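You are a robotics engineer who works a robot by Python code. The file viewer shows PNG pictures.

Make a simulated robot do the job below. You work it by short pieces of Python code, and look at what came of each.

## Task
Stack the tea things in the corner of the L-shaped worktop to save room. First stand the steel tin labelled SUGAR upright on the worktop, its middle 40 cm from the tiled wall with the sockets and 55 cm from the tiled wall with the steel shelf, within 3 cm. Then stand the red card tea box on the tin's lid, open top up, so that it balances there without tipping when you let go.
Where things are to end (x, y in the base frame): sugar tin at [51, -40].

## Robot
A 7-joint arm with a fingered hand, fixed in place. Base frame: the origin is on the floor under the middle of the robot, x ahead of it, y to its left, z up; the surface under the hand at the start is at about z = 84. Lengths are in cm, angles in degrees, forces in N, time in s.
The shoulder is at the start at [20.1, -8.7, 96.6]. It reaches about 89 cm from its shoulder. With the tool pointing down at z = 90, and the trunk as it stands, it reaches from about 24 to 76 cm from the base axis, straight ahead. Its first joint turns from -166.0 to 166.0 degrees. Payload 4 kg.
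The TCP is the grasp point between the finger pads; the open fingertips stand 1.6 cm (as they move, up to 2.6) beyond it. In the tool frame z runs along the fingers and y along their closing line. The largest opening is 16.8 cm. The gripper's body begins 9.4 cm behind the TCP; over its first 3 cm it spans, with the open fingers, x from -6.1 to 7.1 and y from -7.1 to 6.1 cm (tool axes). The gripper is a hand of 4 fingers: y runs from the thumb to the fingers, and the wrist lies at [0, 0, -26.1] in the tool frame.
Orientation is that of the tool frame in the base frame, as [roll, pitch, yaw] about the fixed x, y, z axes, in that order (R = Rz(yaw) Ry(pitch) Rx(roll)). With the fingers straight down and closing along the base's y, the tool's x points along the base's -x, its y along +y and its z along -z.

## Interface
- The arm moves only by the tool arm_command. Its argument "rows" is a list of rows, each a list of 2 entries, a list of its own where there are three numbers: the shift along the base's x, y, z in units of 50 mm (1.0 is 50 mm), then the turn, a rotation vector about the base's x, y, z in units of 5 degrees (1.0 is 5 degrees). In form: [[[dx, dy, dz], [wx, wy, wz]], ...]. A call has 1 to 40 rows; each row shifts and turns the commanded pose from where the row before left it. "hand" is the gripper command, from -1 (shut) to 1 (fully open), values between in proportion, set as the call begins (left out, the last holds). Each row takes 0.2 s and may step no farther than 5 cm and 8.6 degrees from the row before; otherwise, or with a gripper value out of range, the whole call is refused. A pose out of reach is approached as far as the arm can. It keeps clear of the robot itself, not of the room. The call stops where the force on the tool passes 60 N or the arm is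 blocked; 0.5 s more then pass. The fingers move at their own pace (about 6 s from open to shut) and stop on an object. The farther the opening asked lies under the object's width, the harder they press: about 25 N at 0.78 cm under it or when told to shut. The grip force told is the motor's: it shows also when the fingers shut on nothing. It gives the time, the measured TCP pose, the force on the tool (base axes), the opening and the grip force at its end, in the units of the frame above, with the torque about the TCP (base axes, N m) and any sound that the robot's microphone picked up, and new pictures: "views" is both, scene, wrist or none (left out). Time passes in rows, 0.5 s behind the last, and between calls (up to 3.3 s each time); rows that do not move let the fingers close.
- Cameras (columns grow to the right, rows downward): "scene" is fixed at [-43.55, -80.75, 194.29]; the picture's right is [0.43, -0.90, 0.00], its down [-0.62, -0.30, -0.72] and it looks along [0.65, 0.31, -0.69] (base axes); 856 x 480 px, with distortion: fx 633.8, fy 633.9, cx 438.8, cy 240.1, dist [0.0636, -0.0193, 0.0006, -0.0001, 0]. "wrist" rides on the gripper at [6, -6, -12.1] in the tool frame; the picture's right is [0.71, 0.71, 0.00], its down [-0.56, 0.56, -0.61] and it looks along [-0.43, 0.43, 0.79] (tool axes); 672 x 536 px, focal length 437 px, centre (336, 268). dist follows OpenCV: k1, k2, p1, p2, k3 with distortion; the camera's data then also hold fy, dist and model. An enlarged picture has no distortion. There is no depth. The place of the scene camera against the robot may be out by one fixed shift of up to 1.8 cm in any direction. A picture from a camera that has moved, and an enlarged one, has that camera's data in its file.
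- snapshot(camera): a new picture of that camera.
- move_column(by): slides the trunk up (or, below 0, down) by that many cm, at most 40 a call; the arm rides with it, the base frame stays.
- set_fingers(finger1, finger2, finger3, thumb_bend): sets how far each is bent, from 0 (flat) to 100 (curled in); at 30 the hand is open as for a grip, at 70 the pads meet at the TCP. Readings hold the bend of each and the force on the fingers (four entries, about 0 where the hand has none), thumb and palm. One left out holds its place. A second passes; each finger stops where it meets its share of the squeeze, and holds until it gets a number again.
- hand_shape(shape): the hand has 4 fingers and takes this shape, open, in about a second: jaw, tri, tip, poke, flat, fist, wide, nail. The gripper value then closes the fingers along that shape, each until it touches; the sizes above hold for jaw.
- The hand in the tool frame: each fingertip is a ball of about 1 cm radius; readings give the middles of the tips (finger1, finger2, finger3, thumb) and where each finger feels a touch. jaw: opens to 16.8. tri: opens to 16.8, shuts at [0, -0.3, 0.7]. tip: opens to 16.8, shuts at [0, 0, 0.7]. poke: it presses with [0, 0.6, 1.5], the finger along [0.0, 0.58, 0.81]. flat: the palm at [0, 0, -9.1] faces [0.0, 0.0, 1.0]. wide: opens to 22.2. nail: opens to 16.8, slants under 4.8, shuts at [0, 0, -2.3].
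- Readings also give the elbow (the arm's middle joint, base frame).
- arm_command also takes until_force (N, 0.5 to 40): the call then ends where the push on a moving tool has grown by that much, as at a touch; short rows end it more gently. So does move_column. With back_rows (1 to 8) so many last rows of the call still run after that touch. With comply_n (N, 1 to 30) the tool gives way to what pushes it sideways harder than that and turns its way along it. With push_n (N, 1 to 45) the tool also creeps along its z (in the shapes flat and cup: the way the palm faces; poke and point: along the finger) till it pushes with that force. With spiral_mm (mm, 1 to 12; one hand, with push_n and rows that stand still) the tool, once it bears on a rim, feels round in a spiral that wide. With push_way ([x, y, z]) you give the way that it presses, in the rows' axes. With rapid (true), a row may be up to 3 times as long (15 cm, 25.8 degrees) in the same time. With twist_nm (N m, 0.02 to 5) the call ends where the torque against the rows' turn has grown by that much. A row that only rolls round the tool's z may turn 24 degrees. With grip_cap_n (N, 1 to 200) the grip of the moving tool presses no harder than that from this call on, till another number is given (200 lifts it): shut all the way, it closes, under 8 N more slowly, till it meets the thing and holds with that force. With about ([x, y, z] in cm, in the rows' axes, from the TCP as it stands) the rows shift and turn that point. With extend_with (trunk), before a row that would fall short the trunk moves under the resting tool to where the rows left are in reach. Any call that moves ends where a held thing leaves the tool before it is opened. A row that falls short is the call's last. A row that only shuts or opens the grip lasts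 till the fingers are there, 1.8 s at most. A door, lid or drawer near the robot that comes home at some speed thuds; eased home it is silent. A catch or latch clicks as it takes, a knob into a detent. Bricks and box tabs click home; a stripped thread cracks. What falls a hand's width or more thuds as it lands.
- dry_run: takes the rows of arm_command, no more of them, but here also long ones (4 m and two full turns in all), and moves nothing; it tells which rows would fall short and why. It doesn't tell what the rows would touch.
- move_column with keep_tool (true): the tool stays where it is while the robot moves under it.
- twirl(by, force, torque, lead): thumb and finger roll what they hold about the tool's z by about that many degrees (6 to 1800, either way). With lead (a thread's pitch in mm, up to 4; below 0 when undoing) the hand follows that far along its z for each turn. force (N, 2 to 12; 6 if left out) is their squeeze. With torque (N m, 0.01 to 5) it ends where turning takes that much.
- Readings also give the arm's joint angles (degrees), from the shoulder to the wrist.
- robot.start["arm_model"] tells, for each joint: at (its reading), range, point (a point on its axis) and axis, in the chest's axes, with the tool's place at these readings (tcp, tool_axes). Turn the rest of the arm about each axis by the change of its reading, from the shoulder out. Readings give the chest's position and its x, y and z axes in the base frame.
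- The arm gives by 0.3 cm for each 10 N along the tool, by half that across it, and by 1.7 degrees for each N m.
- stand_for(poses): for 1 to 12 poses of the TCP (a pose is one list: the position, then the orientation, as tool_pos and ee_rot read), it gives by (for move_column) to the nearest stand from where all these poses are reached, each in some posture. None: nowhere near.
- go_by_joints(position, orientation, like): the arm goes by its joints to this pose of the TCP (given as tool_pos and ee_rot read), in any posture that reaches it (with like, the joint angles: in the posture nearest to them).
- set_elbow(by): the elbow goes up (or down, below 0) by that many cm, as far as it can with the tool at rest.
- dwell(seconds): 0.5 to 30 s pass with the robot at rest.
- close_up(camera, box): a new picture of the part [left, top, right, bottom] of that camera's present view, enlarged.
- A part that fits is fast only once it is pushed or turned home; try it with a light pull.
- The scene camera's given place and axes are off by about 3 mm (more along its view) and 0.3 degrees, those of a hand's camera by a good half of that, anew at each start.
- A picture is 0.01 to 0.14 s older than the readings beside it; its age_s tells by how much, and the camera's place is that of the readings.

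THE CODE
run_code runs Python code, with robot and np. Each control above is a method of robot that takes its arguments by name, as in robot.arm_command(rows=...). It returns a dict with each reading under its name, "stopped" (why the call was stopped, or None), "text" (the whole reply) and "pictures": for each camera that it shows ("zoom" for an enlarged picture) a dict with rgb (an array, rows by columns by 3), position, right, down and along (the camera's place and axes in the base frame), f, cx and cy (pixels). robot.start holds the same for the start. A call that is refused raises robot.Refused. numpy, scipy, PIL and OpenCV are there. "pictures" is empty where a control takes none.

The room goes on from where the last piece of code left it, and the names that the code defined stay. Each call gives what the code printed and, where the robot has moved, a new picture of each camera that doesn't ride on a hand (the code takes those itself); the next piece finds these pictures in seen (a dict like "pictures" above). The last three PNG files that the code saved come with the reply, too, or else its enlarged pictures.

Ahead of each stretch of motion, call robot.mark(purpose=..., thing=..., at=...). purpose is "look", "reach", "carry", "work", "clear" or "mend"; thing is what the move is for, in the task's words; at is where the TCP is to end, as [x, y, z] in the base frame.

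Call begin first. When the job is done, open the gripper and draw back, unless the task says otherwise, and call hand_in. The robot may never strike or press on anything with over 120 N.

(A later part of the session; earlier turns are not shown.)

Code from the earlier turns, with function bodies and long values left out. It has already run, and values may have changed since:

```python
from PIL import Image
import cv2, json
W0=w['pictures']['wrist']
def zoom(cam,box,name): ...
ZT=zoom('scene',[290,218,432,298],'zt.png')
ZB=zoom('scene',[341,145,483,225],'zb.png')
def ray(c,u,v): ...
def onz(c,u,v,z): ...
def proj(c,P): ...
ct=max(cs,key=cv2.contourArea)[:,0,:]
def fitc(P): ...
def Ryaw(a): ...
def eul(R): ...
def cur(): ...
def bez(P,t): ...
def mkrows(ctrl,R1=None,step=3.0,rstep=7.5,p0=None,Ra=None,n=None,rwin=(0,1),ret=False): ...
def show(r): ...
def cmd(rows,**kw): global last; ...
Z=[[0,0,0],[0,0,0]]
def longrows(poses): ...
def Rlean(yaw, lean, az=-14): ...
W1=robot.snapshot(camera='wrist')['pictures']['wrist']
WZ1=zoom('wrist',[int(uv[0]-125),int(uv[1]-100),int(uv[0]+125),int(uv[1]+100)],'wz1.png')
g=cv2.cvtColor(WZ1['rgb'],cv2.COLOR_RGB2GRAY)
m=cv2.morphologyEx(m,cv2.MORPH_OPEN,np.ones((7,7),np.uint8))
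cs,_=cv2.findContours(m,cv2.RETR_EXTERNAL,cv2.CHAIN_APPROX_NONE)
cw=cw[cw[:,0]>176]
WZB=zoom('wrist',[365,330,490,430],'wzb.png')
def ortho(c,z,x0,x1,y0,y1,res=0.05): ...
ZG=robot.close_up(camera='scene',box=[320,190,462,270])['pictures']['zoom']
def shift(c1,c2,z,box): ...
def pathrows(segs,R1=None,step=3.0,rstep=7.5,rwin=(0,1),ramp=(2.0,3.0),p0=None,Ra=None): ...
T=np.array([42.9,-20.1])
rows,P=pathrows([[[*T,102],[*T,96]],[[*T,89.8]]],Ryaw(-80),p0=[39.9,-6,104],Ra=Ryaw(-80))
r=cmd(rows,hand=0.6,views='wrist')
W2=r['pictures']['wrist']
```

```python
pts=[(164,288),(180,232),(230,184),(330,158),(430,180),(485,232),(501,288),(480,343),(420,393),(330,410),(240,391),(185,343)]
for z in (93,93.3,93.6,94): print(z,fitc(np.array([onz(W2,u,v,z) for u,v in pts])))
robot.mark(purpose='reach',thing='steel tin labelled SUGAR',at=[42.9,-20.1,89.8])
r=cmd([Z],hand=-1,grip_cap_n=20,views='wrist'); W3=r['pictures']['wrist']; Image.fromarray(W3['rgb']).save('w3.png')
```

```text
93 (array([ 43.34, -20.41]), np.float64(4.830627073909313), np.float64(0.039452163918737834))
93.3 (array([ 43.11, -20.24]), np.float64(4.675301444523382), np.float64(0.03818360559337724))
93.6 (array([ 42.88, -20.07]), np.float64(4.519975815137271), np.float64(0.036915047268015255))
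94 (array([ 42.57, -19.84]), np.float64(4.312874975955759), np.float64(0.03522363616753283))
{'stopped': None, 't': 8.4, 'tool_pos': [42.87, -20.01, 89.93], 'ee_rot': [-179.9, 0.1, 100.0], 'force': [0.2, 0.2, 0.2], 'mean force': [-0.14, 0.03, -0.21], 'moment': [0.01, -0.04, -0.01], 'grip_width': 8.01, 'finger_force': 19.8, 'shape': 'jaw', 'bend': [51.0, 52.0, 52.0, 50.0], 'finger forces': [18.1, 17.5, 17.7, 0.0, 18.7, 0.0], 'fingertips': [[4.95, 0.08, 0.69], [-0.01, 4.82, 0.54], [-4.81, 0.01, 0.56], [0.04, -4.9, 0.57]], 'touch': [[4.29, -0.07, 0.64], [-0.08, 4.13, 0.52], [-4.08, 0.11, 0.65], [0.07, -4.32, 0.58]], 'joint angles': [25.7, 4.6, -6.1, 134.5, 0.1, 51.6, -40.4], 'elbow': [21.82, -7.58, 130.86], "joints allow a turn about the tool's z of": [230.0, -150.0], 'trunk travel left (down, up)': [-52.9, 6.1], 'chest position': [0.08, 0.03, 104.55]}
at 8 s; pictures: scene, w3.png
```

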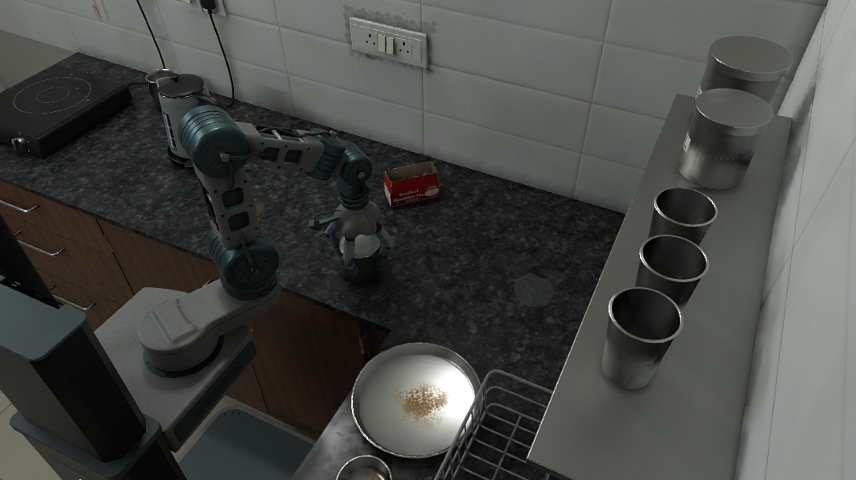

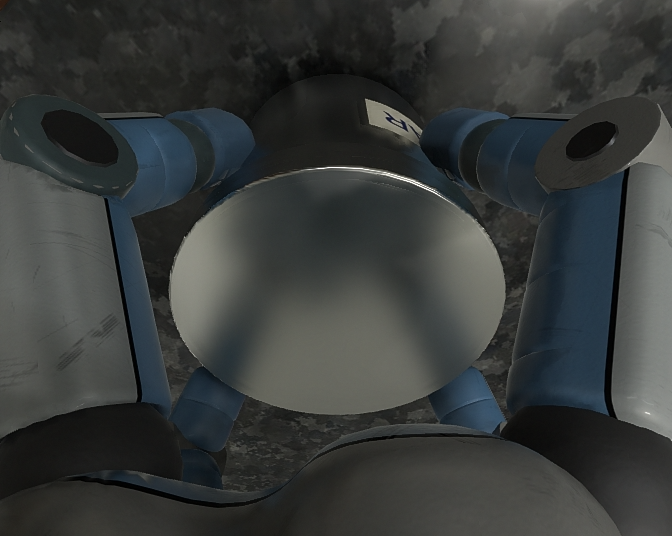

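```python
G=np.array([51.,-40.])
rows,P=pathrows([[[*T,96],[*G,96.5],[*G,90.9]]],Ryaw(-80),p0=[*T,89.8],Ra=Ryaw(-80),step=2.8); print(P)
print(robot.dry_run(rows=rows)['text'])
robot.mark(purpose='carry',thing='steel tin labelled SUGAR',at=[51,-40,89.9])
r=cmd(rows,views='wrist'); W4=r['pictures']['wrist']; Image.fromarray(W4['rgb']).save('w4.png')
```

```text
[[ 42.9  -20.1   89.8 ]
 [ 42.93 -20.18  90.45]
 [ 43.34 -21.17  92.08]
 [ 44.19 -23.28  93.4 ]
 [ 45.14 -25.61  94.17]
 [ 46.12 -28.02  94.61]
 [ 47.12 -30.46  94.79]
 [ 48.11 -32.9   94.72]
 [ 49.1  -35.33  94.39]
 [ 50.05 -37.67  93.65]
 [ 50.75 -39.37  92.48]
 [ 50.98 -39.96  91.34]
 [ 51.   -40.    90.9 ]]
every row is in reach
fingertips at the last pose, as now bent (base frame): [[50.1, -35.2, 90.4], [55.7, -39.2, 90.4], [51.8, -44.7, 90.4], [46.1, -40.8, 90.4]]
{'stopped': None, 't': 11.3, 'tool_pos': [50.92, -40.06, 90.95], 'ee_rot': [-179.9, 0.1, 100.0], 'force': [0.0, -0.2, -1.9], 'moment': [0.01, 0.0, 0.01], 'grip_width': 8.01, 'finger_force': 20.1, 'shape': 'jaw', 'bend': [51.0, 52.0, 52.0, 50.0], 'finger forces': [18.4, 18.1, 17.9, 0.0, 18.5, 0.0], 'fingertips': [[4.95, 0.08, 0.69], [-0.01, 4.82, 0.54], [-4.81, 0.01, 0.56], [0.04, -4.9, 0.57]], 'touch': [[4.19, -0.09, 0.55], [-0.08, 4.15, 0.58], [-4.14, 0.06, 0.67], [0.09, -4.35, 0.58]], 'joint angles': [37.9, 5.0, 29.6, 84.6, 0.3, 65.8, -53.2], 'elbow': [30.91, -21.43, 125.69], "joints allow a turn about the tool's z of": [230.0, -130.0], 'trunk travel left (down, up)': [-52.9, 6.1], 'chest position': [0.08, 0.02, 104.55]}
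at 11 s; pictures: scene, w4.png
```

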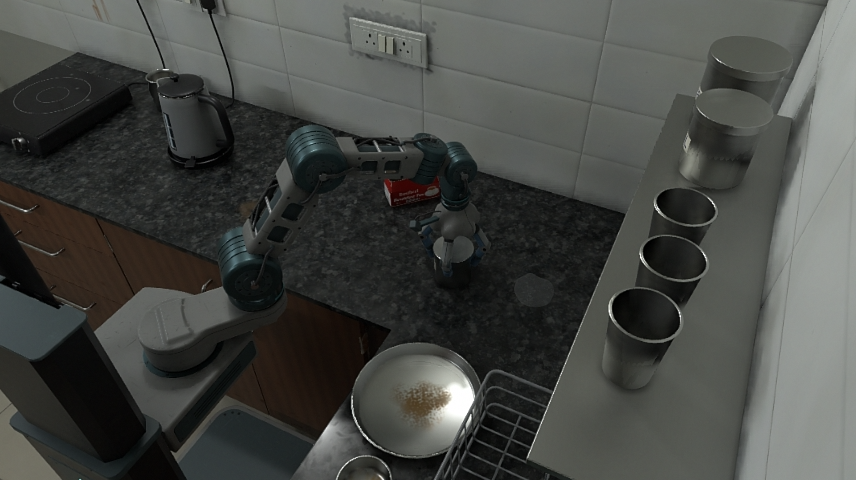

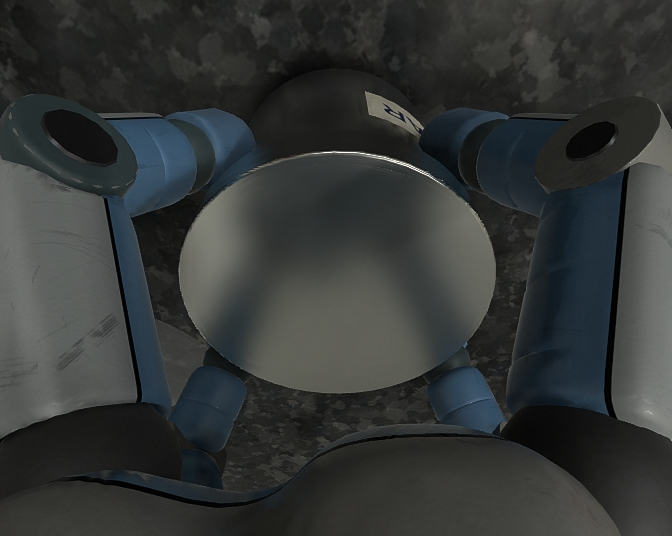

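```python
robot.mark(purpose='carry',thing='steel tin labelled SUGAR',at=[51,-40,90.2])
r=cmd([[[0,0,-0.04],[0,0,0]]]*6,until_force=3,views='wrist'); W5=r['pictures']['wrist']; Image.fromarray(W5['rgb']).save('w5.png')
Z5=zoom('scene',[385,215,527,295],'z5.png')
```

```text
{'stopped': "stopped in row 3: the force on the tool changed by as much as was asked; the commanded pose now lies on the row's line, as far along as the tool got", 't': 12.3, 'tool_pos': [51.14, -39.99, 90.91], 'ee_rot': [-179.9, 0.1, 100.0], 'force': [0.1, -0.4, -1.8], 'moment': [0.0, 0.02, -0.03], 'grip_width': 8.01, 'finger_force': 19.7, 'shape': 'jaw', 'bend': [51.0, 52.0, 52.0, 50.0], 'finger forces': [18.5, 18.4, 18.0, 0.1, 18.6, 0.0], 'fingertips': [[4.95, 0.08, 0.69], [-0.01, 4.82, 0.54], [-4.81, 0.01, 0.56], [0.04, -4.9, 0.57]], 'touch': [[4.29, -0.11, 0.64], [-0.09, 4.13, 0.6], [-4.01, 0.12, 0.51], [0.12, -4.27, 0.59]], 'joint angles': [37.9, 5.0, 29.7, 84.8, 0.3, 65.5, -53.1], 'elbow': [30.74, -21.06, 125.43], "joints allow a turn about the tool's z of": [230.0, -130.0], 'trunk travel left (down, up)': [-53.0, 6.0], 'chest position': [0.08, 0.02, 104.54], 'stopped in row 3': "the force on the tool changed by as much as was asked; the commanded pose now lies on the row's line, as far along as the tool got"}
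at 12 s; pictures: scene, w5.png, z5.png
```

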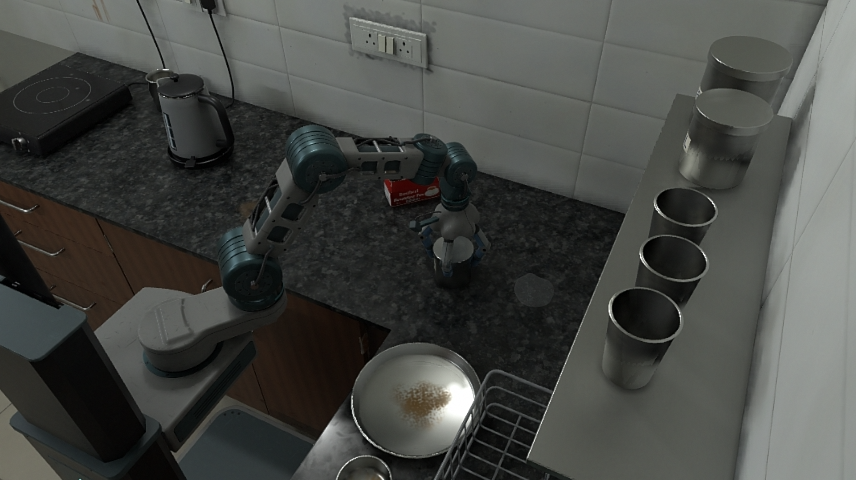

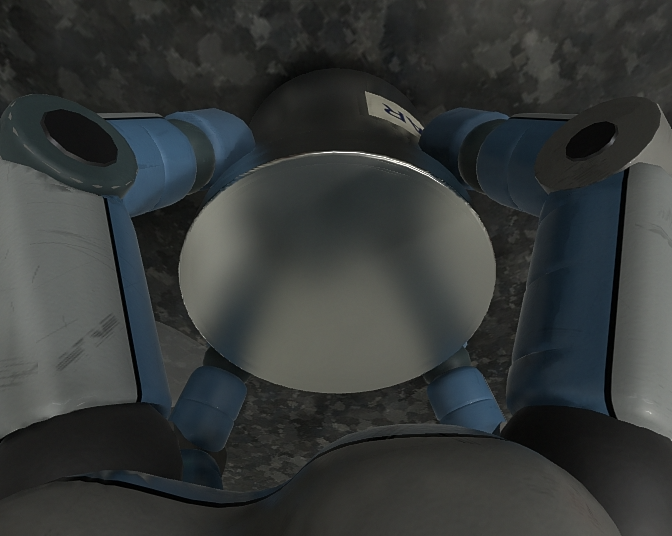

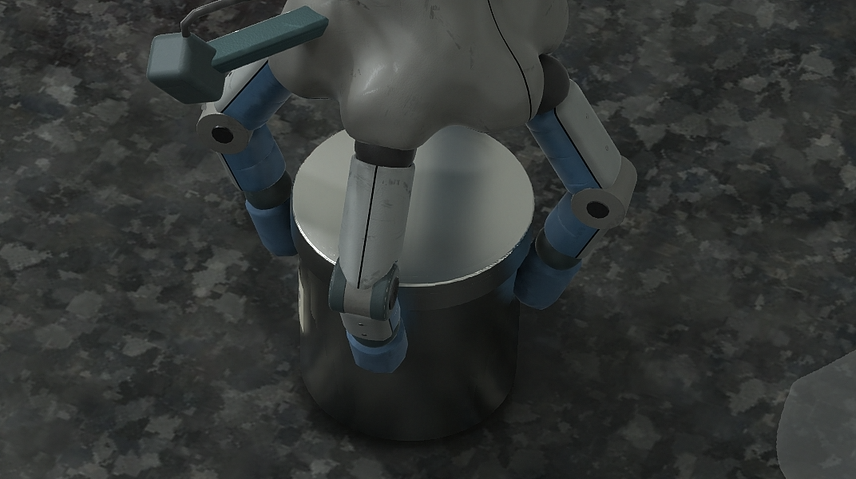

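```python
def rimfit(c,cen,z,r,angs,w=0.35,dbg=None):
    g=cv2.GaussianBlur(cv2.cvtColor(c['rgb'],cv2.COLOR_RGB2GRAY).astype(np.float32),(0,0),0.8); out=[]
    rr=np.linspace(r-w,r+w,71)
    for a in np.radians(angs):
        uv=proj(c,np.c_[cen[0]+rr*np.cos(a),cen[1]+rr*np.sin(a),np.full(len(rr),z)]).astype(np.float32)
        v=cv2.remap(g,uv[None,:,0],uv[None,:,1],cv2.INTER_LINEAR)[0]; d=np.gradient(v); i=np.argmin(d); out.append(uv[i])
    return np.array(out)
def robust(c,pts,z):
    P=np.array([onz(c,u,v,z) for u,v in pts]); k=np.ones(len(P),bool)
    for _ in range(6):
        ce,r,s=fitc(P[k]); e=np.abs(np.linalg.norm(P[:,:2]-ce,axis=1)-r); k=e<max(1.5*s,0.02)
    return ce,r,s,k.sum()
from scipy.optimize import brentq
for nm,c,cen,z in (('W2',W2,(42.95,-20.12),93.5),('W3',W3,(42.95,-20.05),93.6),('W5',W5,(51.2,-40.05),94.0)):
    p=rimfit(c,cen,z,4.57,np.arange(0,360,5)); zz=brentq(lambda z:robust(c,p,z)[1]-4.57,92,96); print(nm,zz,robust(c,p,zz))
p=rimfit(Z5,(51.1,-38.8),93.1,4.57,np.r_[100:170:5,215:330:5],w=0.7)
for z in (93.1,93.4,93.7,94): print(z,robust(Z5,p,z))
print('before',fitc(np.array([onz(ZT,u,v,93.1) for u,v in ct])))
```

```text
W2 93.5198607814284 (array([ 42.91, -20.11]), np.float64(4.569999999999828), np.float64(0.008481957557930814), np.int64(53))
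W3 93.52945405708972 (array([ 43.09, -20.09]), np.float64(4.570000000000108), np.float64(0.008166292301574736), np.int64(51))
W5 93.95455342213728 (array([ 51.  , -39.96]), np.float64(4.569999999999679), np.float64(0.05335590707097412), np.int64(32))
93.1 (array([ 50.67, -39.14]), np.float64(4.607265971498696), np.float64(0.010644919834634824), np.int64(27))
93.4 (array([ 50.39, -39.26]), np.float64(4.5936067186923), np.float64(0.01061336062966899), np.int64(27))
93.7 (array([ 50.11, -39.39]), np.float64(4.579947465886784), np.float64(0.010581801424704352), np.int64(27))
94 (array([ 49.83, -39.51]), np.float64(4.56628821308034), np.float64(0.010550242219741407), np.int64(27))
before (array([ 42.42, -19.14]), np.float64(4.578433257617301), np.float64(0.025046990925964113))
at 12 s; pictures: none, as the robot has not moved
```

```python
robot.mark(purpose='carry',thing='steel tin labelled SUGAR',at=[51,-40,90.45])
r=cmd([[[0,0,-0.035],[0,0,0]],[[0,0,-0.035],[0,0,0]],[[0,0,-0.02],[0,0,0]]],views='wrist'); W6=r['pictures']['wrist']; Image.fromarray(W6['rgb']).save('w6.png')
p=rimfit(W6,(51,-40),93.55,4.57,np.arange(0,360,5),w=0.25); zz=brentq(lambda z:robust(W6,p,z)[1]-4.57,92,96); print(zz,robust(W6,p,zz))
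```

```text
{'stopped': None, 't': 13.4, 'tool_pos': [51.11, -39.95, 90.86], 'ee_rot': [179.9, 0.2, 100.0], 'force': [-1.1, 0.6, 9.0], 'moment': [0.02, -0.03, -0.01], 'grip_width': 8.01, 'finger_force': 19.7, 'shape': 'jaw', 'bend': [51.0, 52.0, 52.0, 50.0], 'finger forces': [19.9, 18.8, 18.7, 0.0, 18.7, 0.0], 'fingertips': [[4.95, 0.08, 0.69], [-0.01, 4.82, 0.54], [-4.81, 0.01, 0.56], [0.04, -4.9, 0.57]], 'touch': [[4.31, -0.03, 0.61], [-0.08, 4.2, 0.62], [-4.03, 0.06, 0.64], [0.15, -4.19, 0.59]], 'joint angles': [37.9, 5.1, 29.7, 85.1, 0.1, 65.1, -53.1], 'elbow': [30.99, -21.19, 125.52], "joints allow a turn about the tool's z of": [230.0, -130.0], 'trunk travel left (down, up)': [-53.0, 6.0], 'chest position': [0.03, 0.06, 104.56]}
93.40786723146019 (array([ 51.11, -40.07]), np.float64(4.570000000000226), np.float64(0.008908176247047837), np.int64(56))
at 13 s; pictures: scene, w6.png
```

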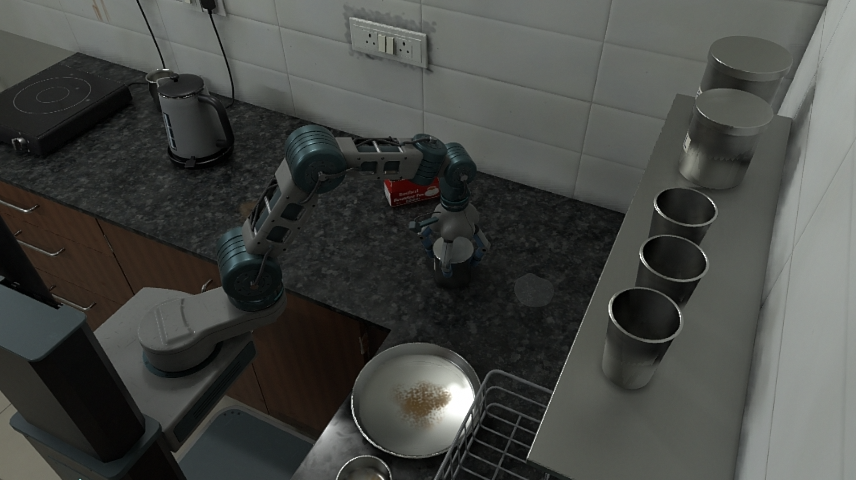

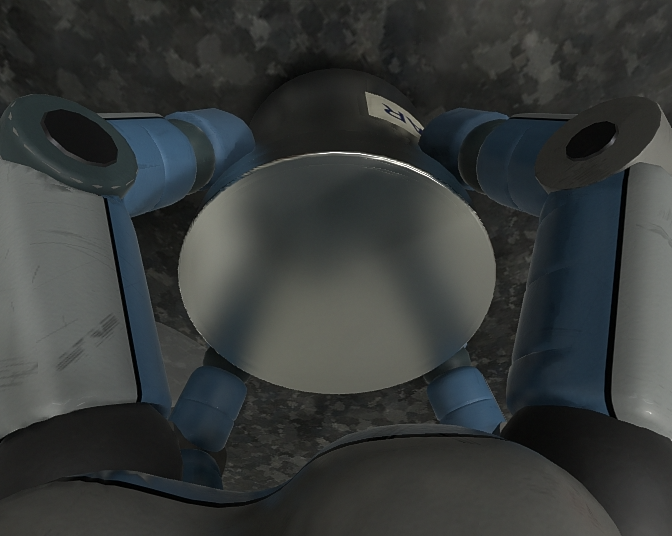

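```python
OFF=np.array([0.47,-0.95,0.37])
def sc(c):
    d=dict(c); d['position']=np.array(c['position'])+OFF; return d
def tri(obs):
    A=np.zeros((3,3)); b=np.zeros(3)
    for c,(u,v) in obs:
        d=ray(c,u,v); M=np.eye(3)-np.outer(d,d); A+=M; b+=M@np.array(c['position'])
    X=np.linalg.solve(A,b); return X,[np.linalg.norm(np.cross(X-c['position'],ray(c,*uv))).round(2) for c,uv in obs]
print('bottom',tri([(sc(ZB),(304,373)),(WZB,(249,82))]))
print('fold',tri([(sc(ZB),(301,284)),(WZB,(285,287))]))
print('top',tri([(sc(ZB),(302,222)),(WZB,(334,440))]))
print('far bottom',tri([(sc(ZB),(591,308)),(WZB,(98,462))]))
p0=[51.1,-39.95,90.5]
rows,P=pathrows([[[51.1,-39.95,95.5]],[[51.1,-39.95,100],[56,-35,99.5],[68.5,-22.5,98.5]]],Ryaw(-45),p0=p0,Ra=Ryaw(-80),rwin=(0.25,1)); print(P)
print(robot.dry_run(rows=rows+[[[0.6,0.6,-0.6],[0,0,0]],[[0.36,0.35,-0.7],[0,0,0]],[[0,0,-0.6],[0,0,0]]])['text'])
```

```text
bottom (array([ 66.67, -14.94,  84.24]), [np.float64(0.03), np.float64(0.03)])
fold (array([ 66.82, -15.  ,  89.18]), [np.float64(0.07), np.float64(0.07)])
top (array([ 67.49, -14.86,  92.1 ]), [np.float64(0.05), np.float64(0.05)])
far bottom (array([ 76.39, -24.4 ,  84.11]), [np.float64(0.01), np.float64(0.01)])
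[[ 51.1  -39.95  90.5 ]
 [ 51.1  -39.95  91.25]
 [ 51.1  -39.95  93.5 ]
 [ 51.19 -39.85  96.48]
 [ 52.69 -38.35  98.43]
 [ 54.76 -36.27  99.02]
 [ 56.87 -34.15  99.17]
 [ 58.98 -32.03  99.15]
 [ 61.1  -29.91  99.05]
 [ 63.21 -27.79  98.91]
 [ 65.33 -25.67  98.75]
 [ 67.09 -23.91  98.61]
 [ 68.15 -22.85  98.53]
 [ 68.5  -22.5   98.5 ]]
every row is in reach
fingertips at the last pose, as now bent (base frame): [[69.7, -14.3, 88.3], [76.6, -14.4, 88.3], [76.6, -21.2, 88.3], [69.7, -21.2, 88.3]]
at 13 s; pictures: scene
```

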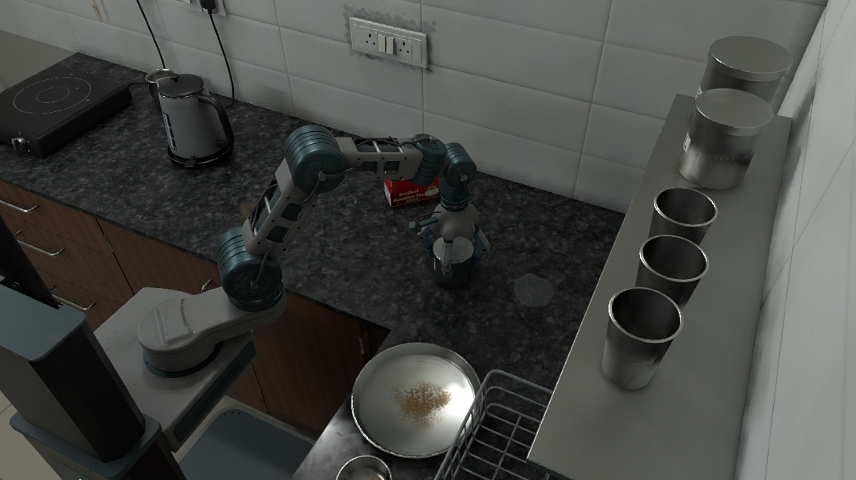

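```python
robot.mark(purpose='clear',thing='steel tin labelled SUGAR',at=[51.1,-40,96.5])
r=cmd([Z],hand=0.3)
robot.mark(purpose='reach',thing='red card tea box',at=[73.4,-17.7,88.2])
r=cmd(rows,hand=1,views='wrist')
W7=robot.snapshot(camera='wrist')['pictures']['wrist']; Image.fromarray(W7['rgb']).save('w7.png')
uv=proj(W7,[73.4,-17.7,89])[0]
WZ7=zoom('wrist',[int(uv[0]-170),int(uv[1]-135),int(uv[0]+170),int(uv[1]+135)],'wz7.png')
Z7=zoom('scene',[385,220,527,300],'z7.png')
```

```text
{'stopped': None, 't': 15.5, 'tool_pos': [51.11, -39.97, 90.9], 'ee_rot': [-179.9, 0.0, 99.9], 'force': [-0.6, 0.5, -0.6], 'mean force': [-0.07, -0.11, -0.35], 'moment': [-0.02, 0.01, 0.05], 'grip_width': 10.97, 'finger_force': 0.1, 'shape': 'jaw', 'bend': [44.0, 44.0, 44.0, 44.0], 'finger forces': [0.0, 0.0, 0.0, 0.0, 0.0, 0.0], 'fingertips': [[6.45, -0.02, 0.72], [0.0, 6.47, 0.79], [-6.42, -0.09, 0.77], [0.01, -6.4, 0.72]], 'joint angles': [37.9, 5.0, 29.7, 84.9, 0.3, 65.4, -53.2], 'elbow': [30.99, -21.19, 125.52], "joints allow a turn about the tool's z of": [230.0, -130.0], 'trunk travel left (down, up)': [-52.9, 6.1], 'chest position': [0.07, 0.02, 104.55]}
{'stopped': None, 't': 18.5, 'tool_pos': [68.45, -22.54, 98.37], 'ee_rot': [-179.8, -0.1, 135.1], 'force': [0.1, -0.4, -1.0], 'moment': [-0.04, 0.01, 0.0], 'grip_width': 16.69, 'finger_force': 0.0, 'shape': 'jaw', 'bend': [30.0, 30.0, 30.0, 29.0], 'finger forces': [0.1, 0.0, 0.0, 0.0, 0.1, 0.0], 'fingertips': [[9.42, 0.02, 0.66], [0.02, 9.36, 0.62], [-9.4, -0.02, 0.66], [-0.04, -9.26, 0.65]], 'joint angles': [19.9, 0.5, 45.7, 42.9, -4.4, 91.6, -61.1], 'elbow': [41.77, -13.19, 120.36], "joints allow a turn about the tool's z of": [240.0, -110.0], 'trunk travel left (down, up)': [-52.9, 6.1], 'chest position': [0.08, 0.05, 104.49]}
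at 18 s; pictures: scene, w7.png, wz7.png, z7.png
```

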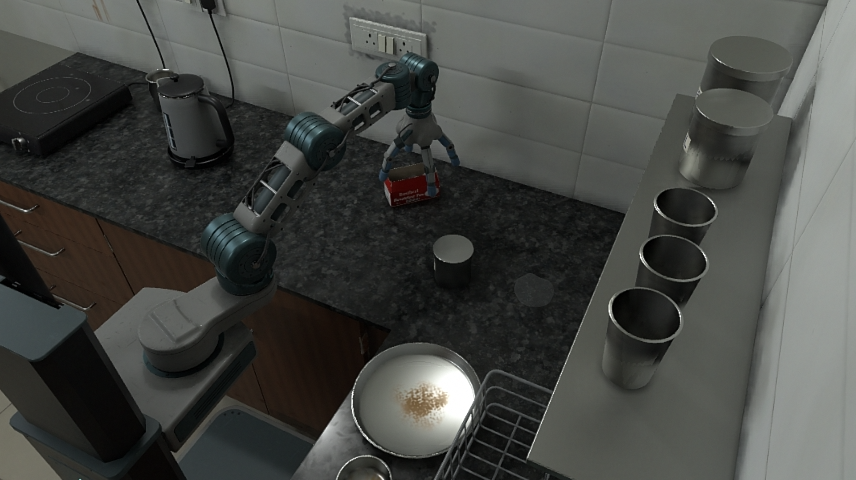

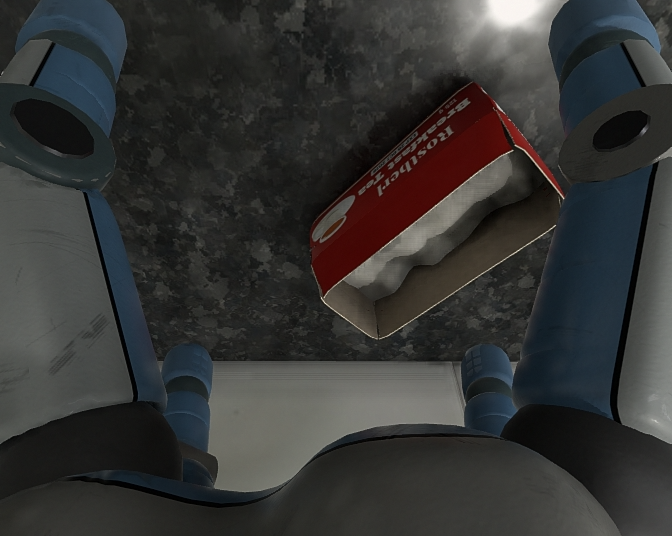

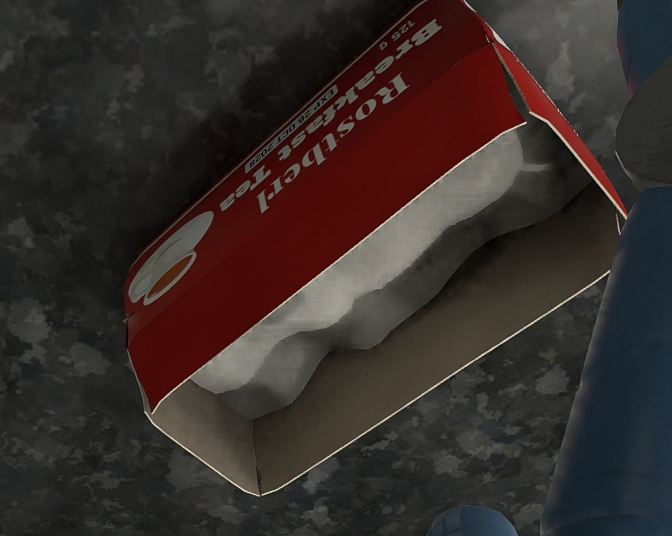

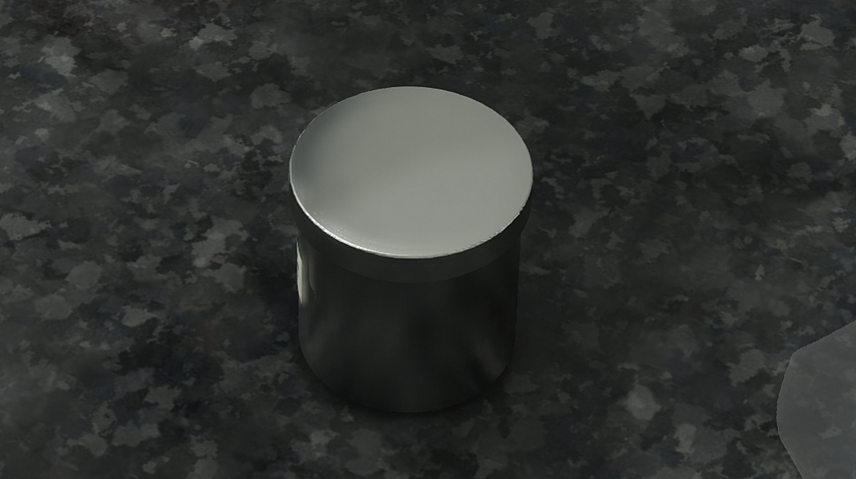

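```python
print('A bottom',tri([(sc(ZB),(304,373)),(WZB,(249,82)),(W7,(474,81))]))
print('A fold',tri([(sc(ZB),(301,284)),(WZB,(285,287)),(WZ7,(491,41))]))
print('B fold',tri([(sc(ZB),(589,221)),(WZ7,(127,321))]))
print('B top',tri([(sc(ZB),(575,161)),(WZ7,(151,412))]))
print('C top',tri([(sc(ZB),(540,98)),(WZ7,(259,495))]))
print('D top',tri([(sc(ZB),(269,156)),(WZ7,(626,217))]))
print('A top',tri([(sc(ZB),(302,222)),(WZB,(334,440)),(WZ7,(530,112))]))
cb=[onz(sc(ZB),*p,84.25) for p in [(304,373),(591,308),(267,297)]]; print(cb,(cb[1]+cb[2])/2,np.degrees(np.arctan2(*(cb[1]-cb[0])[1::-1])),np.linalg.norm(cb[1]-cb[0]),np.linalg.norm(cb[2]-cb[0]))
print('wall',onz(W7,230,361,84.25),onz(W7,440,361,84.25))
p=rimfit(sc(Z7),(51.1,-40.05),93.47,4.57,np.arange(0,360,5),w=0.4); print('tin',robust(sc(Z7),p,93.47))
print('tin foot',fitc(np.array([onz(sc(Z7),u,v,84.3) for u,v in [(302,350),(320,381),(360,404),(410,412),(455,403),(490,383),(511,355)]])))
```

```text
A bottom (array([ 66.63, -14.82,  84.32]), [np.float64(0.14), np.float64(0.11), np.float64(0.24)])
A fold (array([ 66.7 , -14.93,  89.29]), [np.float64(0.14), np.float64(0.08), np.float64(0.14)])
B fold (array([ 75.75, -24.22,  89.11]), [np.float64(0.48), np.float64(0.48)])
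B top (array([ 76.96, -23.25,  91.55]), [np.float64(0.14), np.float64(0.14)])
C top (array([ 80.54, -19.8 ,  91.48]), [np.float64(0.11), np.float64(0.11)])
D top (array([ 69.04, -12.55,  93.86]), [np.float64(0.05), np.float64(0.05)])
A top (array([ 67.33, -14.78,  92.23]), [np.float64(0.16), np.float64(0.07), np.float64(0.16)])
[array([ 66.69, -14.94,  84.25]), array([ 76.25, -24.47,  84.25]), array([ 70.58, -10.89,  84.25])] [ 73.41 -17.68  84.25] -44.89254484655747 13.496459692828822 5.618421533766349
wall [ 91.08 -32.15  84.25] [ 91.03 -12.93  84.25]
tin (array([ 51.07, -40.05]), np.float64(4.6312806546227625), np.float64(0.011513338677556075), np.int64(47))
tin foot (array([ 51.24, -39.93]), np.float64(4.284182125405873), np.float64(0.030122039838749323))
at 18 s; pictures: none, as the robot has not moved
```

```python
print([onz(WZ7,*p,92.1) for p in [(527,118),(148,413),(259,495)]])
B=np.array([73.35,-17.6])
rows,P=pathrows([[[*B,96],[*B,91.5]],[[*B,88.0]]],Ryaw(-45),p0=[68.5,-22.5,98.4],Ra=Ryaw(-45),step=2.2); print(P)
d=robot.dry_run(rows=rows)['text']; print(d)
if d.startswith('every'):
    robot.mark(purpose='reach',thing='red card tea box',at=[73.35,-17.6,88.0])
    r=cmd(rows,views='wrist'); W8=r['pictures']['wrist']; Image.fromarray(W8['rgb']).save('w8.png')
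    Z8=zoom('scene',[341,140,483,220],'z8.png')
```

```text
[array([ 67.49, -14.6 ,  92.1 ]), array([ 76.34, -23.27,  92.1 ]), array([ 79.73, -19.87,  92.1 ])]
[[ 68.5  -22.5   98.4 ]
 [ 68.85 -22.14  98.22]
 [ 69.9  -21.09  97.6 ]
 [ 71.21 -19.76  96.55]
 [ 72.35 -18.61  95.15]
 [ 73.13 -17.82  93.33]
 [ 73.35 -17.6   91.22]
 [ 73.35 -17.6   89.43]
 [ 73.35 -17.6   88.36]
 [ 73.35 -17.6   88.  ]]
every row is in reach
fingertips at the last pose, as now bent (base frame): [[66.6, -11.0, 87.4], [79.9, -11.0, 87.4], [79.8, -24.3, 87.3], [66.6, -24.2, 87.5]]
{'stopped': None, 't': 20.6, 'tool_pos': [73.36, -17.55, 88.04], 'ee_rot': [-179.8, -0.1, 135.1], 'force': [-0.2, 0.2, -1.0], 'moment': [0.03, 0.03, -0.01], 'grip_width': 16.69, 'finger_force': 0.2, 'shape': 'jaw', 'bend': [30.0, 30.0, 30.0, 29.0], 'finger forces': [0.0, 0.0, 0.1, 0.1, 0.1, 0.0], 'fingertips': [[9.42, 0.02, 0.66], [0.02, 9.36, 0.62], [-9.4, -0.02, 0.66], [-0.04, -9.26, 0.65]], 'joint angles': [16.4, -2.5, 58.2, 41.1, 0.5, 80.9, -59.4], 'elbow': [45.48, -10.66, 115.52], "joints allow a turn about the tool's z of": [260.0, -140.0], 'trunk travel left (down, up)': [-52.9, 6.1], 'chest position': [0.09, 0.03, 104.49]}
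at 21 s; pictures: scene, w8.png, z8.png
```

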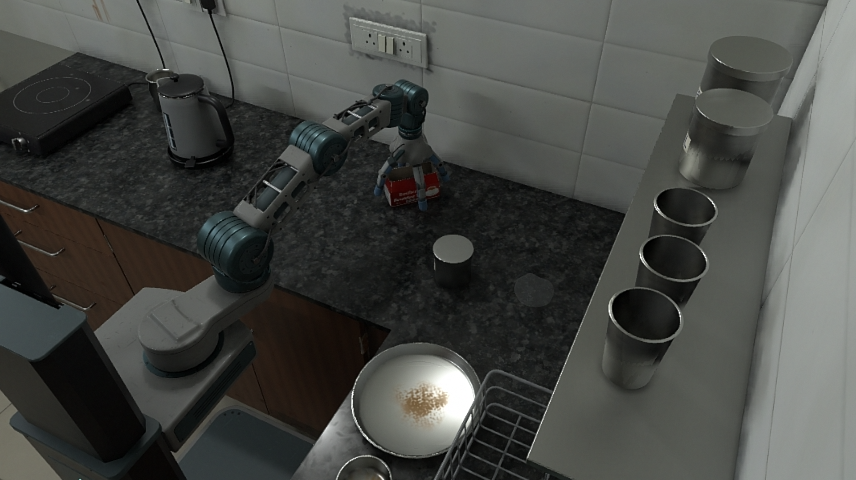

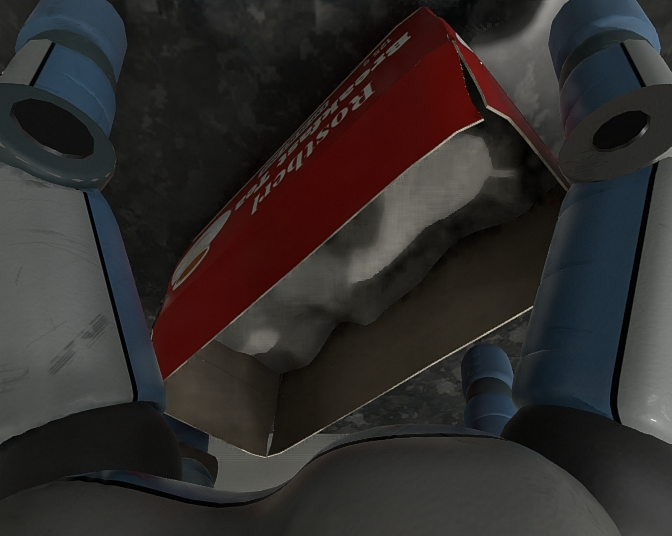

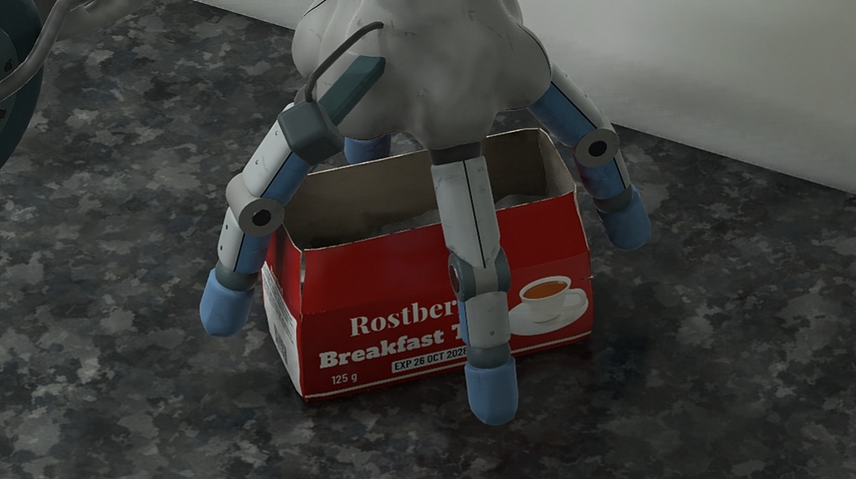

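```python
print([onz(W8,*p,92.1) for p in [(485,112),(267,456)]],onz(W8,423,5,84.25))
robot.mark(purpose='reach',thing='red card tea box',at=[73.35,-17.6,88.0])
r=cmd([Z]*12,hand=-1,grip_cap_n=8,views='wrist'); W9=r['pictures']['wrist']; Image.fromarray(W9['rgb']).save('w9.png'); r9=r
Z9=zoom('scene',[341,140,483,220],'z9.png')
```

```text
[array([ 67.4 , -14.79,  92.1 ]), array([ 79.36, -19.94,  92.1 ])] [ 66.61 -14.8   84.25]
{'stopped': None, 't': 27.3, 'tool_pos': [73.33, -17.57, 88.06], 'ee_rot': [-179.8, -0.2, 135.1], 'force': [0.2, -0.2, -0.5], 'mean force': [-0.08, 0.07, -0.07], 'moment': [0.0, -0.01, 0.01], 'grip_width': 8.57, 'finger_force': 8.1, 'shape': 'jaw', 'bend': [37.0, 55.0, 38.0, 56.0], 'finger forces': [6.8, 6.5, 6.1, 0.0, 7.4, 0.0], 'fingertips': [[7.81, -0.01, 0.69], [0.04, 4.11, 0.58], [-7.7, -0.05, 0.72], [-0.03, -3.76, 0.66]], 'touch': [[7.13, -0.04, 0.15], [0.0, 3.43, 0.56], [-7.03, 0.0, 0.32], [-0.05, -3.14, 0.71]], 'joint angles': [16.4, -2.5, 58.2, 41.0, 0.6, 81.0, -59.5], 'elbow': [45.64, -10.85, 115.37], "joints allow a turn about the tool's z of": [260.0, -140.0], 'trunk travel left (down, up)': [-52.9, 6.1], 'chest position': [0.08, 0.03, 104.49]}
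at 27 s; pictures: scene, w9.png, z9.png
```

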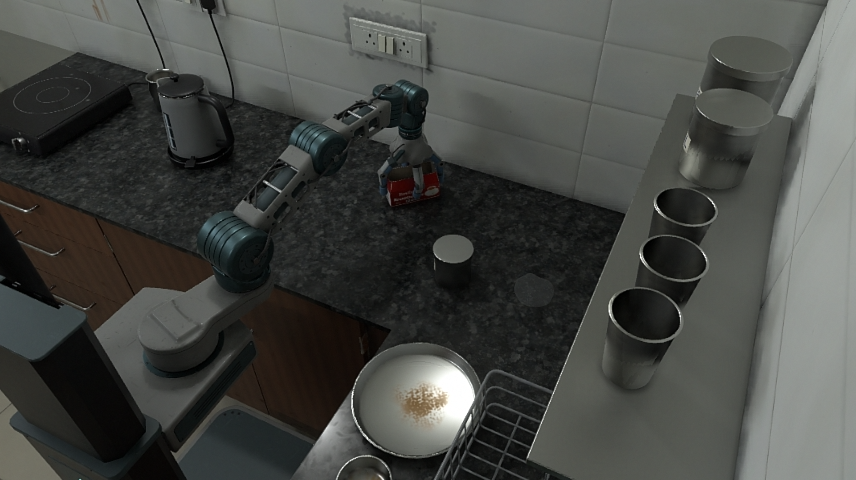

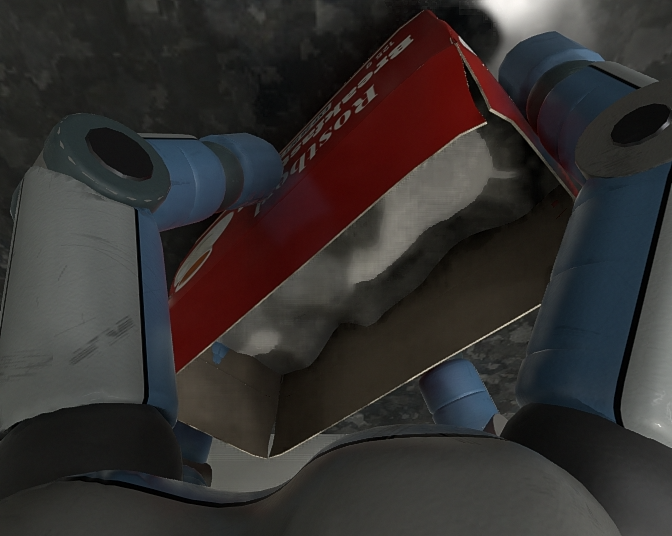

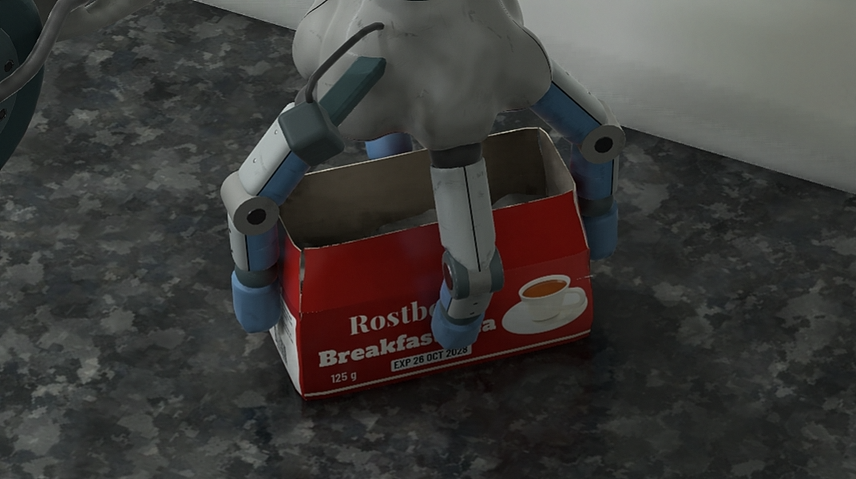

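```python
TT=np.array([51.1,-40.03]); off=(Ryaw(-45).apply([0.05,0.15,0]))[:2]; Q=TT-off; print(Q)
rows,P=pathrows([[[*B,95],[69,-22,102],[61,-30,102]],[[55,-36,102],[*Q,102.5],[*Q,99.3]]],Ryaw(-45),p0=[*B,88.0],Ra=Ryaw(-45),step=2.8,ramp=(3,3)); print(P)
d=robot.dry_run(rows=rows)['text']; print(d)
if d.startswith('every'):
    robot.mark(purpose='carry',thing='red card tea box',at=[*Q.round(2).tolist(),97.25])
    r=cmd(rows,views='wrist'); W10=robot.snapshot(camera='wrist')['pictures']['wrist']; Image.fromarray(W10['rgb']).save('w10.png')
    Z10=zoom('scene',[365,190,545,292],'z10.png')
```

```text
[ 51.03 -40.17]
[[ 73.35 -17.6   88.  ]
 [ 73.34 -17.61  88.45]
 [ 73.25 -17.7   89.79]
 [ 72.88 -18.08  91.97]
 [ 72.07 -18.89  94.41]
 [ 70.93 -20.04  96.57]
 [ 69.53 -21.45  98.38]
 [ 67.92 -23.07  99.81]
 [ 66.17 -24.83 100.86]
 [ 64.33 -26.67 101.56]
 [ 62.44 -28.56 101.92]
 [ 60.53 -30.47 102.  ]
 [ 58.63 -32.38 102.02]
 [ 56.74 -34.3  102.03]
 [ 54.85 -36.22 101.97]
 [ 52.98 -38.15 101.68]
 [ 51.54 -39.64 100.87]
 [ 51.06 -40.14  99.75]
 [ 51.03 -40.17  99.3 ]]
every row is in reach
fingertips at the last pose, as now bent (base frame): [[45.3, -34.7, 98.6], [53.8, -37.3, 98.7], [56.3, -45.7, 98.6], [48.2, -42.9, 98.6]]
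{'stopped': None, 't': 31.4, 'tool_pos': [50.77, -40.28, 99.2], 'ee_rot': [-179.9, -0.1, 135.1], 'force': [-0.1, -0.6, -1.7], 'moment': [0.0, -0.01, -0.01], 'grip_width': 8.51, 'finger_force': 7.7, 'shape': 'jaw', 'bend': [37.0, 55.0, 38.0, 56.0], 'finger forces': [6.9, 6.3, 5.4, 0.0, 7.2, 0.0], 'fingertips': [[7.81, -0.01, 0.69], [0.05, 4.12, 0.7], [-7.7, -0.05, 0.72], [-0.03, -3.76, 0.66]], 'touch': [[7.0, -0.05, 0.09], [0.05, 3.42, 0.71], [-7.03, 0.02, 0.13], [-0.03, -3.08, 0.66]], 'joint angles': [9.8, 48.9, 41.8, 48.1, -42.5, 90.3, -61.2], 'elbow': [32.68, -20.18, 121.68], "joints allow a turn about the tool's z of": [320.0, -150.0], 'trunk travel left (down, up)': [-52.9, 6.1], 'chest position': [0.08, 0.02, 104.55]}
at 31 s; pictures: scene, w10.png, z10.png
```

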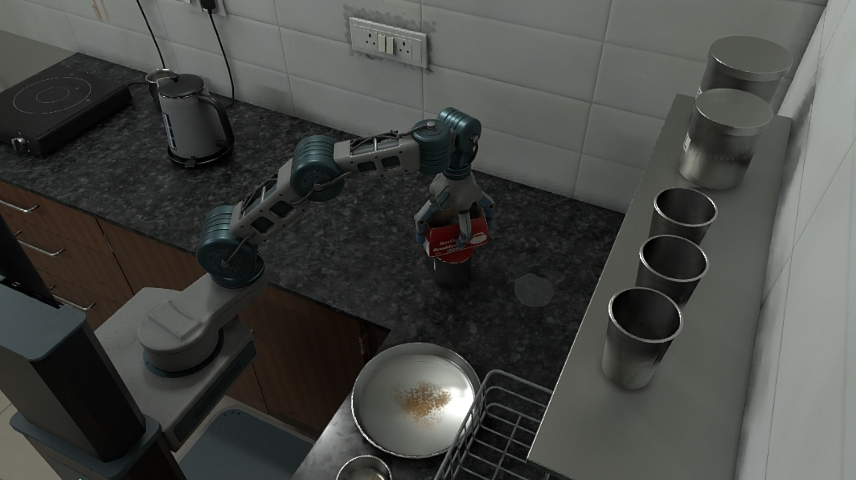

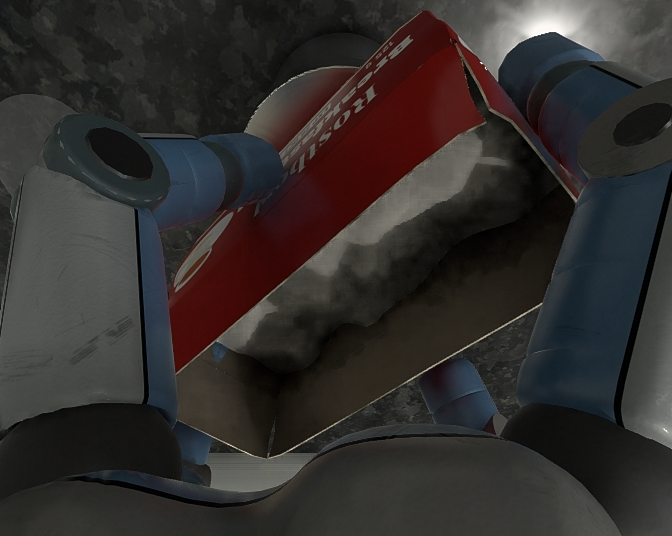

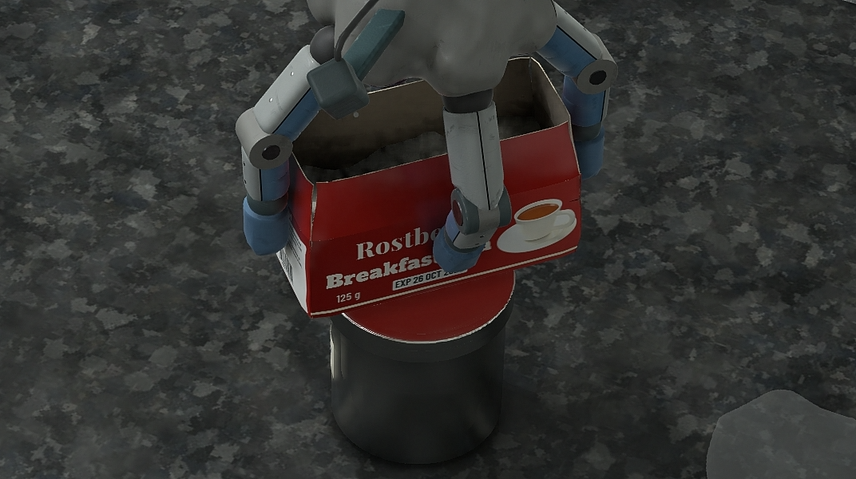

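```python
ms=[];fs=[]
for i in range(12):
    s=robot.snapshot(camera='wrist')
    if 'moment' in s: ms.append(s['moment']); fs.append(s['force'])
print(list(s.keys()), s.get('t'), s.get('tool_pos'))
if ms: print(np.mean(ms,0).round(4).tolist(),np.std(ms,0),np.mean(fs,0))
zb=99.2-3.8
cb=[onz(sc(Z10),*p,zb) for p in [(310,320),(578,251),(277,256)]]; print(cb,(cb[1]+cb[2])/2)
print('lid from wrist',[np.linalg.norm(onz(W10,u,v,93.45)[:2]-TT).round(2) for u,v in [(246,129),(262,102),(290,79),(325,68),(358,67)]])
```

```text
['stopped', 'text', 'taken', 'pictures'] None None
[array([ 44.29, -37.52,  95.4 ]), array([ 54.01, -47.03,  95.4 ]), array([ 47.45, -34.19,  95.4 ])] [ 50.73 -40.61  95.4 ]
lid from wrist [np.float64(4.47), np.float64(4.48), np.float64(4.5), np.float64(4.47), np.float64(4.51)]
at 31 s; pictures: none, as the robot has not moved
```

```python
robot.mark(purpose='carry',thing='red card tea box',at=[51.03,-40.1,97.25])
rows=[[[0.09/5,0.06/5,-0.45/5],[0,0,0]]]*3+[[[0,0,-0.25/5],[0,0,0]]]+[[[0,0,-0.15/5],[0,0,0]]]*6
r=cmd(rows,until_force=2.5,views='wrist'); W11=r['pictures']['wrist']; Image.fromarray(W11['rgb']).save('w11.png')
Z11=zoom('scene',[365,190,545,292],'z11.png')
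```

```text
{'stopped': "stopped in row 9: the force on the tool changed by as much as was asked; the commanded pose now lies on the row's line, as far along as the tool got", 't': 33.6, 'tool_pos': [51.09, -40.16, 97.31], 'ee_rot': [-179.8, -0.2, 135.1], 'force': [0.0, 0.7, -1.0], 'moment': [-0.01, 0.04, 0.04], 'grip_width': 8.53, 'finger_force': 8.2, 'shape': 'jaw', 'bend': [37.0, 55.0, 38.0, 56.0], 'finger forces': [6.1, 6.6, 5.5, 0.1, 7.3, 0.0], 'fingertips': [[7.81, -0.01, 0.69], [0.05, 4.12, 0.7], [-7.7, -0.05, 0.72], [-0.03, -3.76, 0.66]], 'touch': [[7.15, 0.02, 0.03], [0.03, 3.43, 0.69], [-6.89, 0.08, 0.36], [0.06, -3.07, 0.71]], 'joint angles': [4.1, 55.9, 46.8, 43.1, -45.7, 90.3, -59.3], 'elbow': [33.19, -19.91, 119.86], "joints allow a turn about the tool's z of": [330.0, -150.0], 'trunk travel left (down, up)': [-53.0, 6.0], 'chest position': [0.08, 0.02, 104.54], 'stopped in row 9': "the force on the tool changed by as much as was asked; the commanded pose now lies on the row's line, as far along as the tool got"}
at 34 s; pictures: scene, w11.png, z11.png
```

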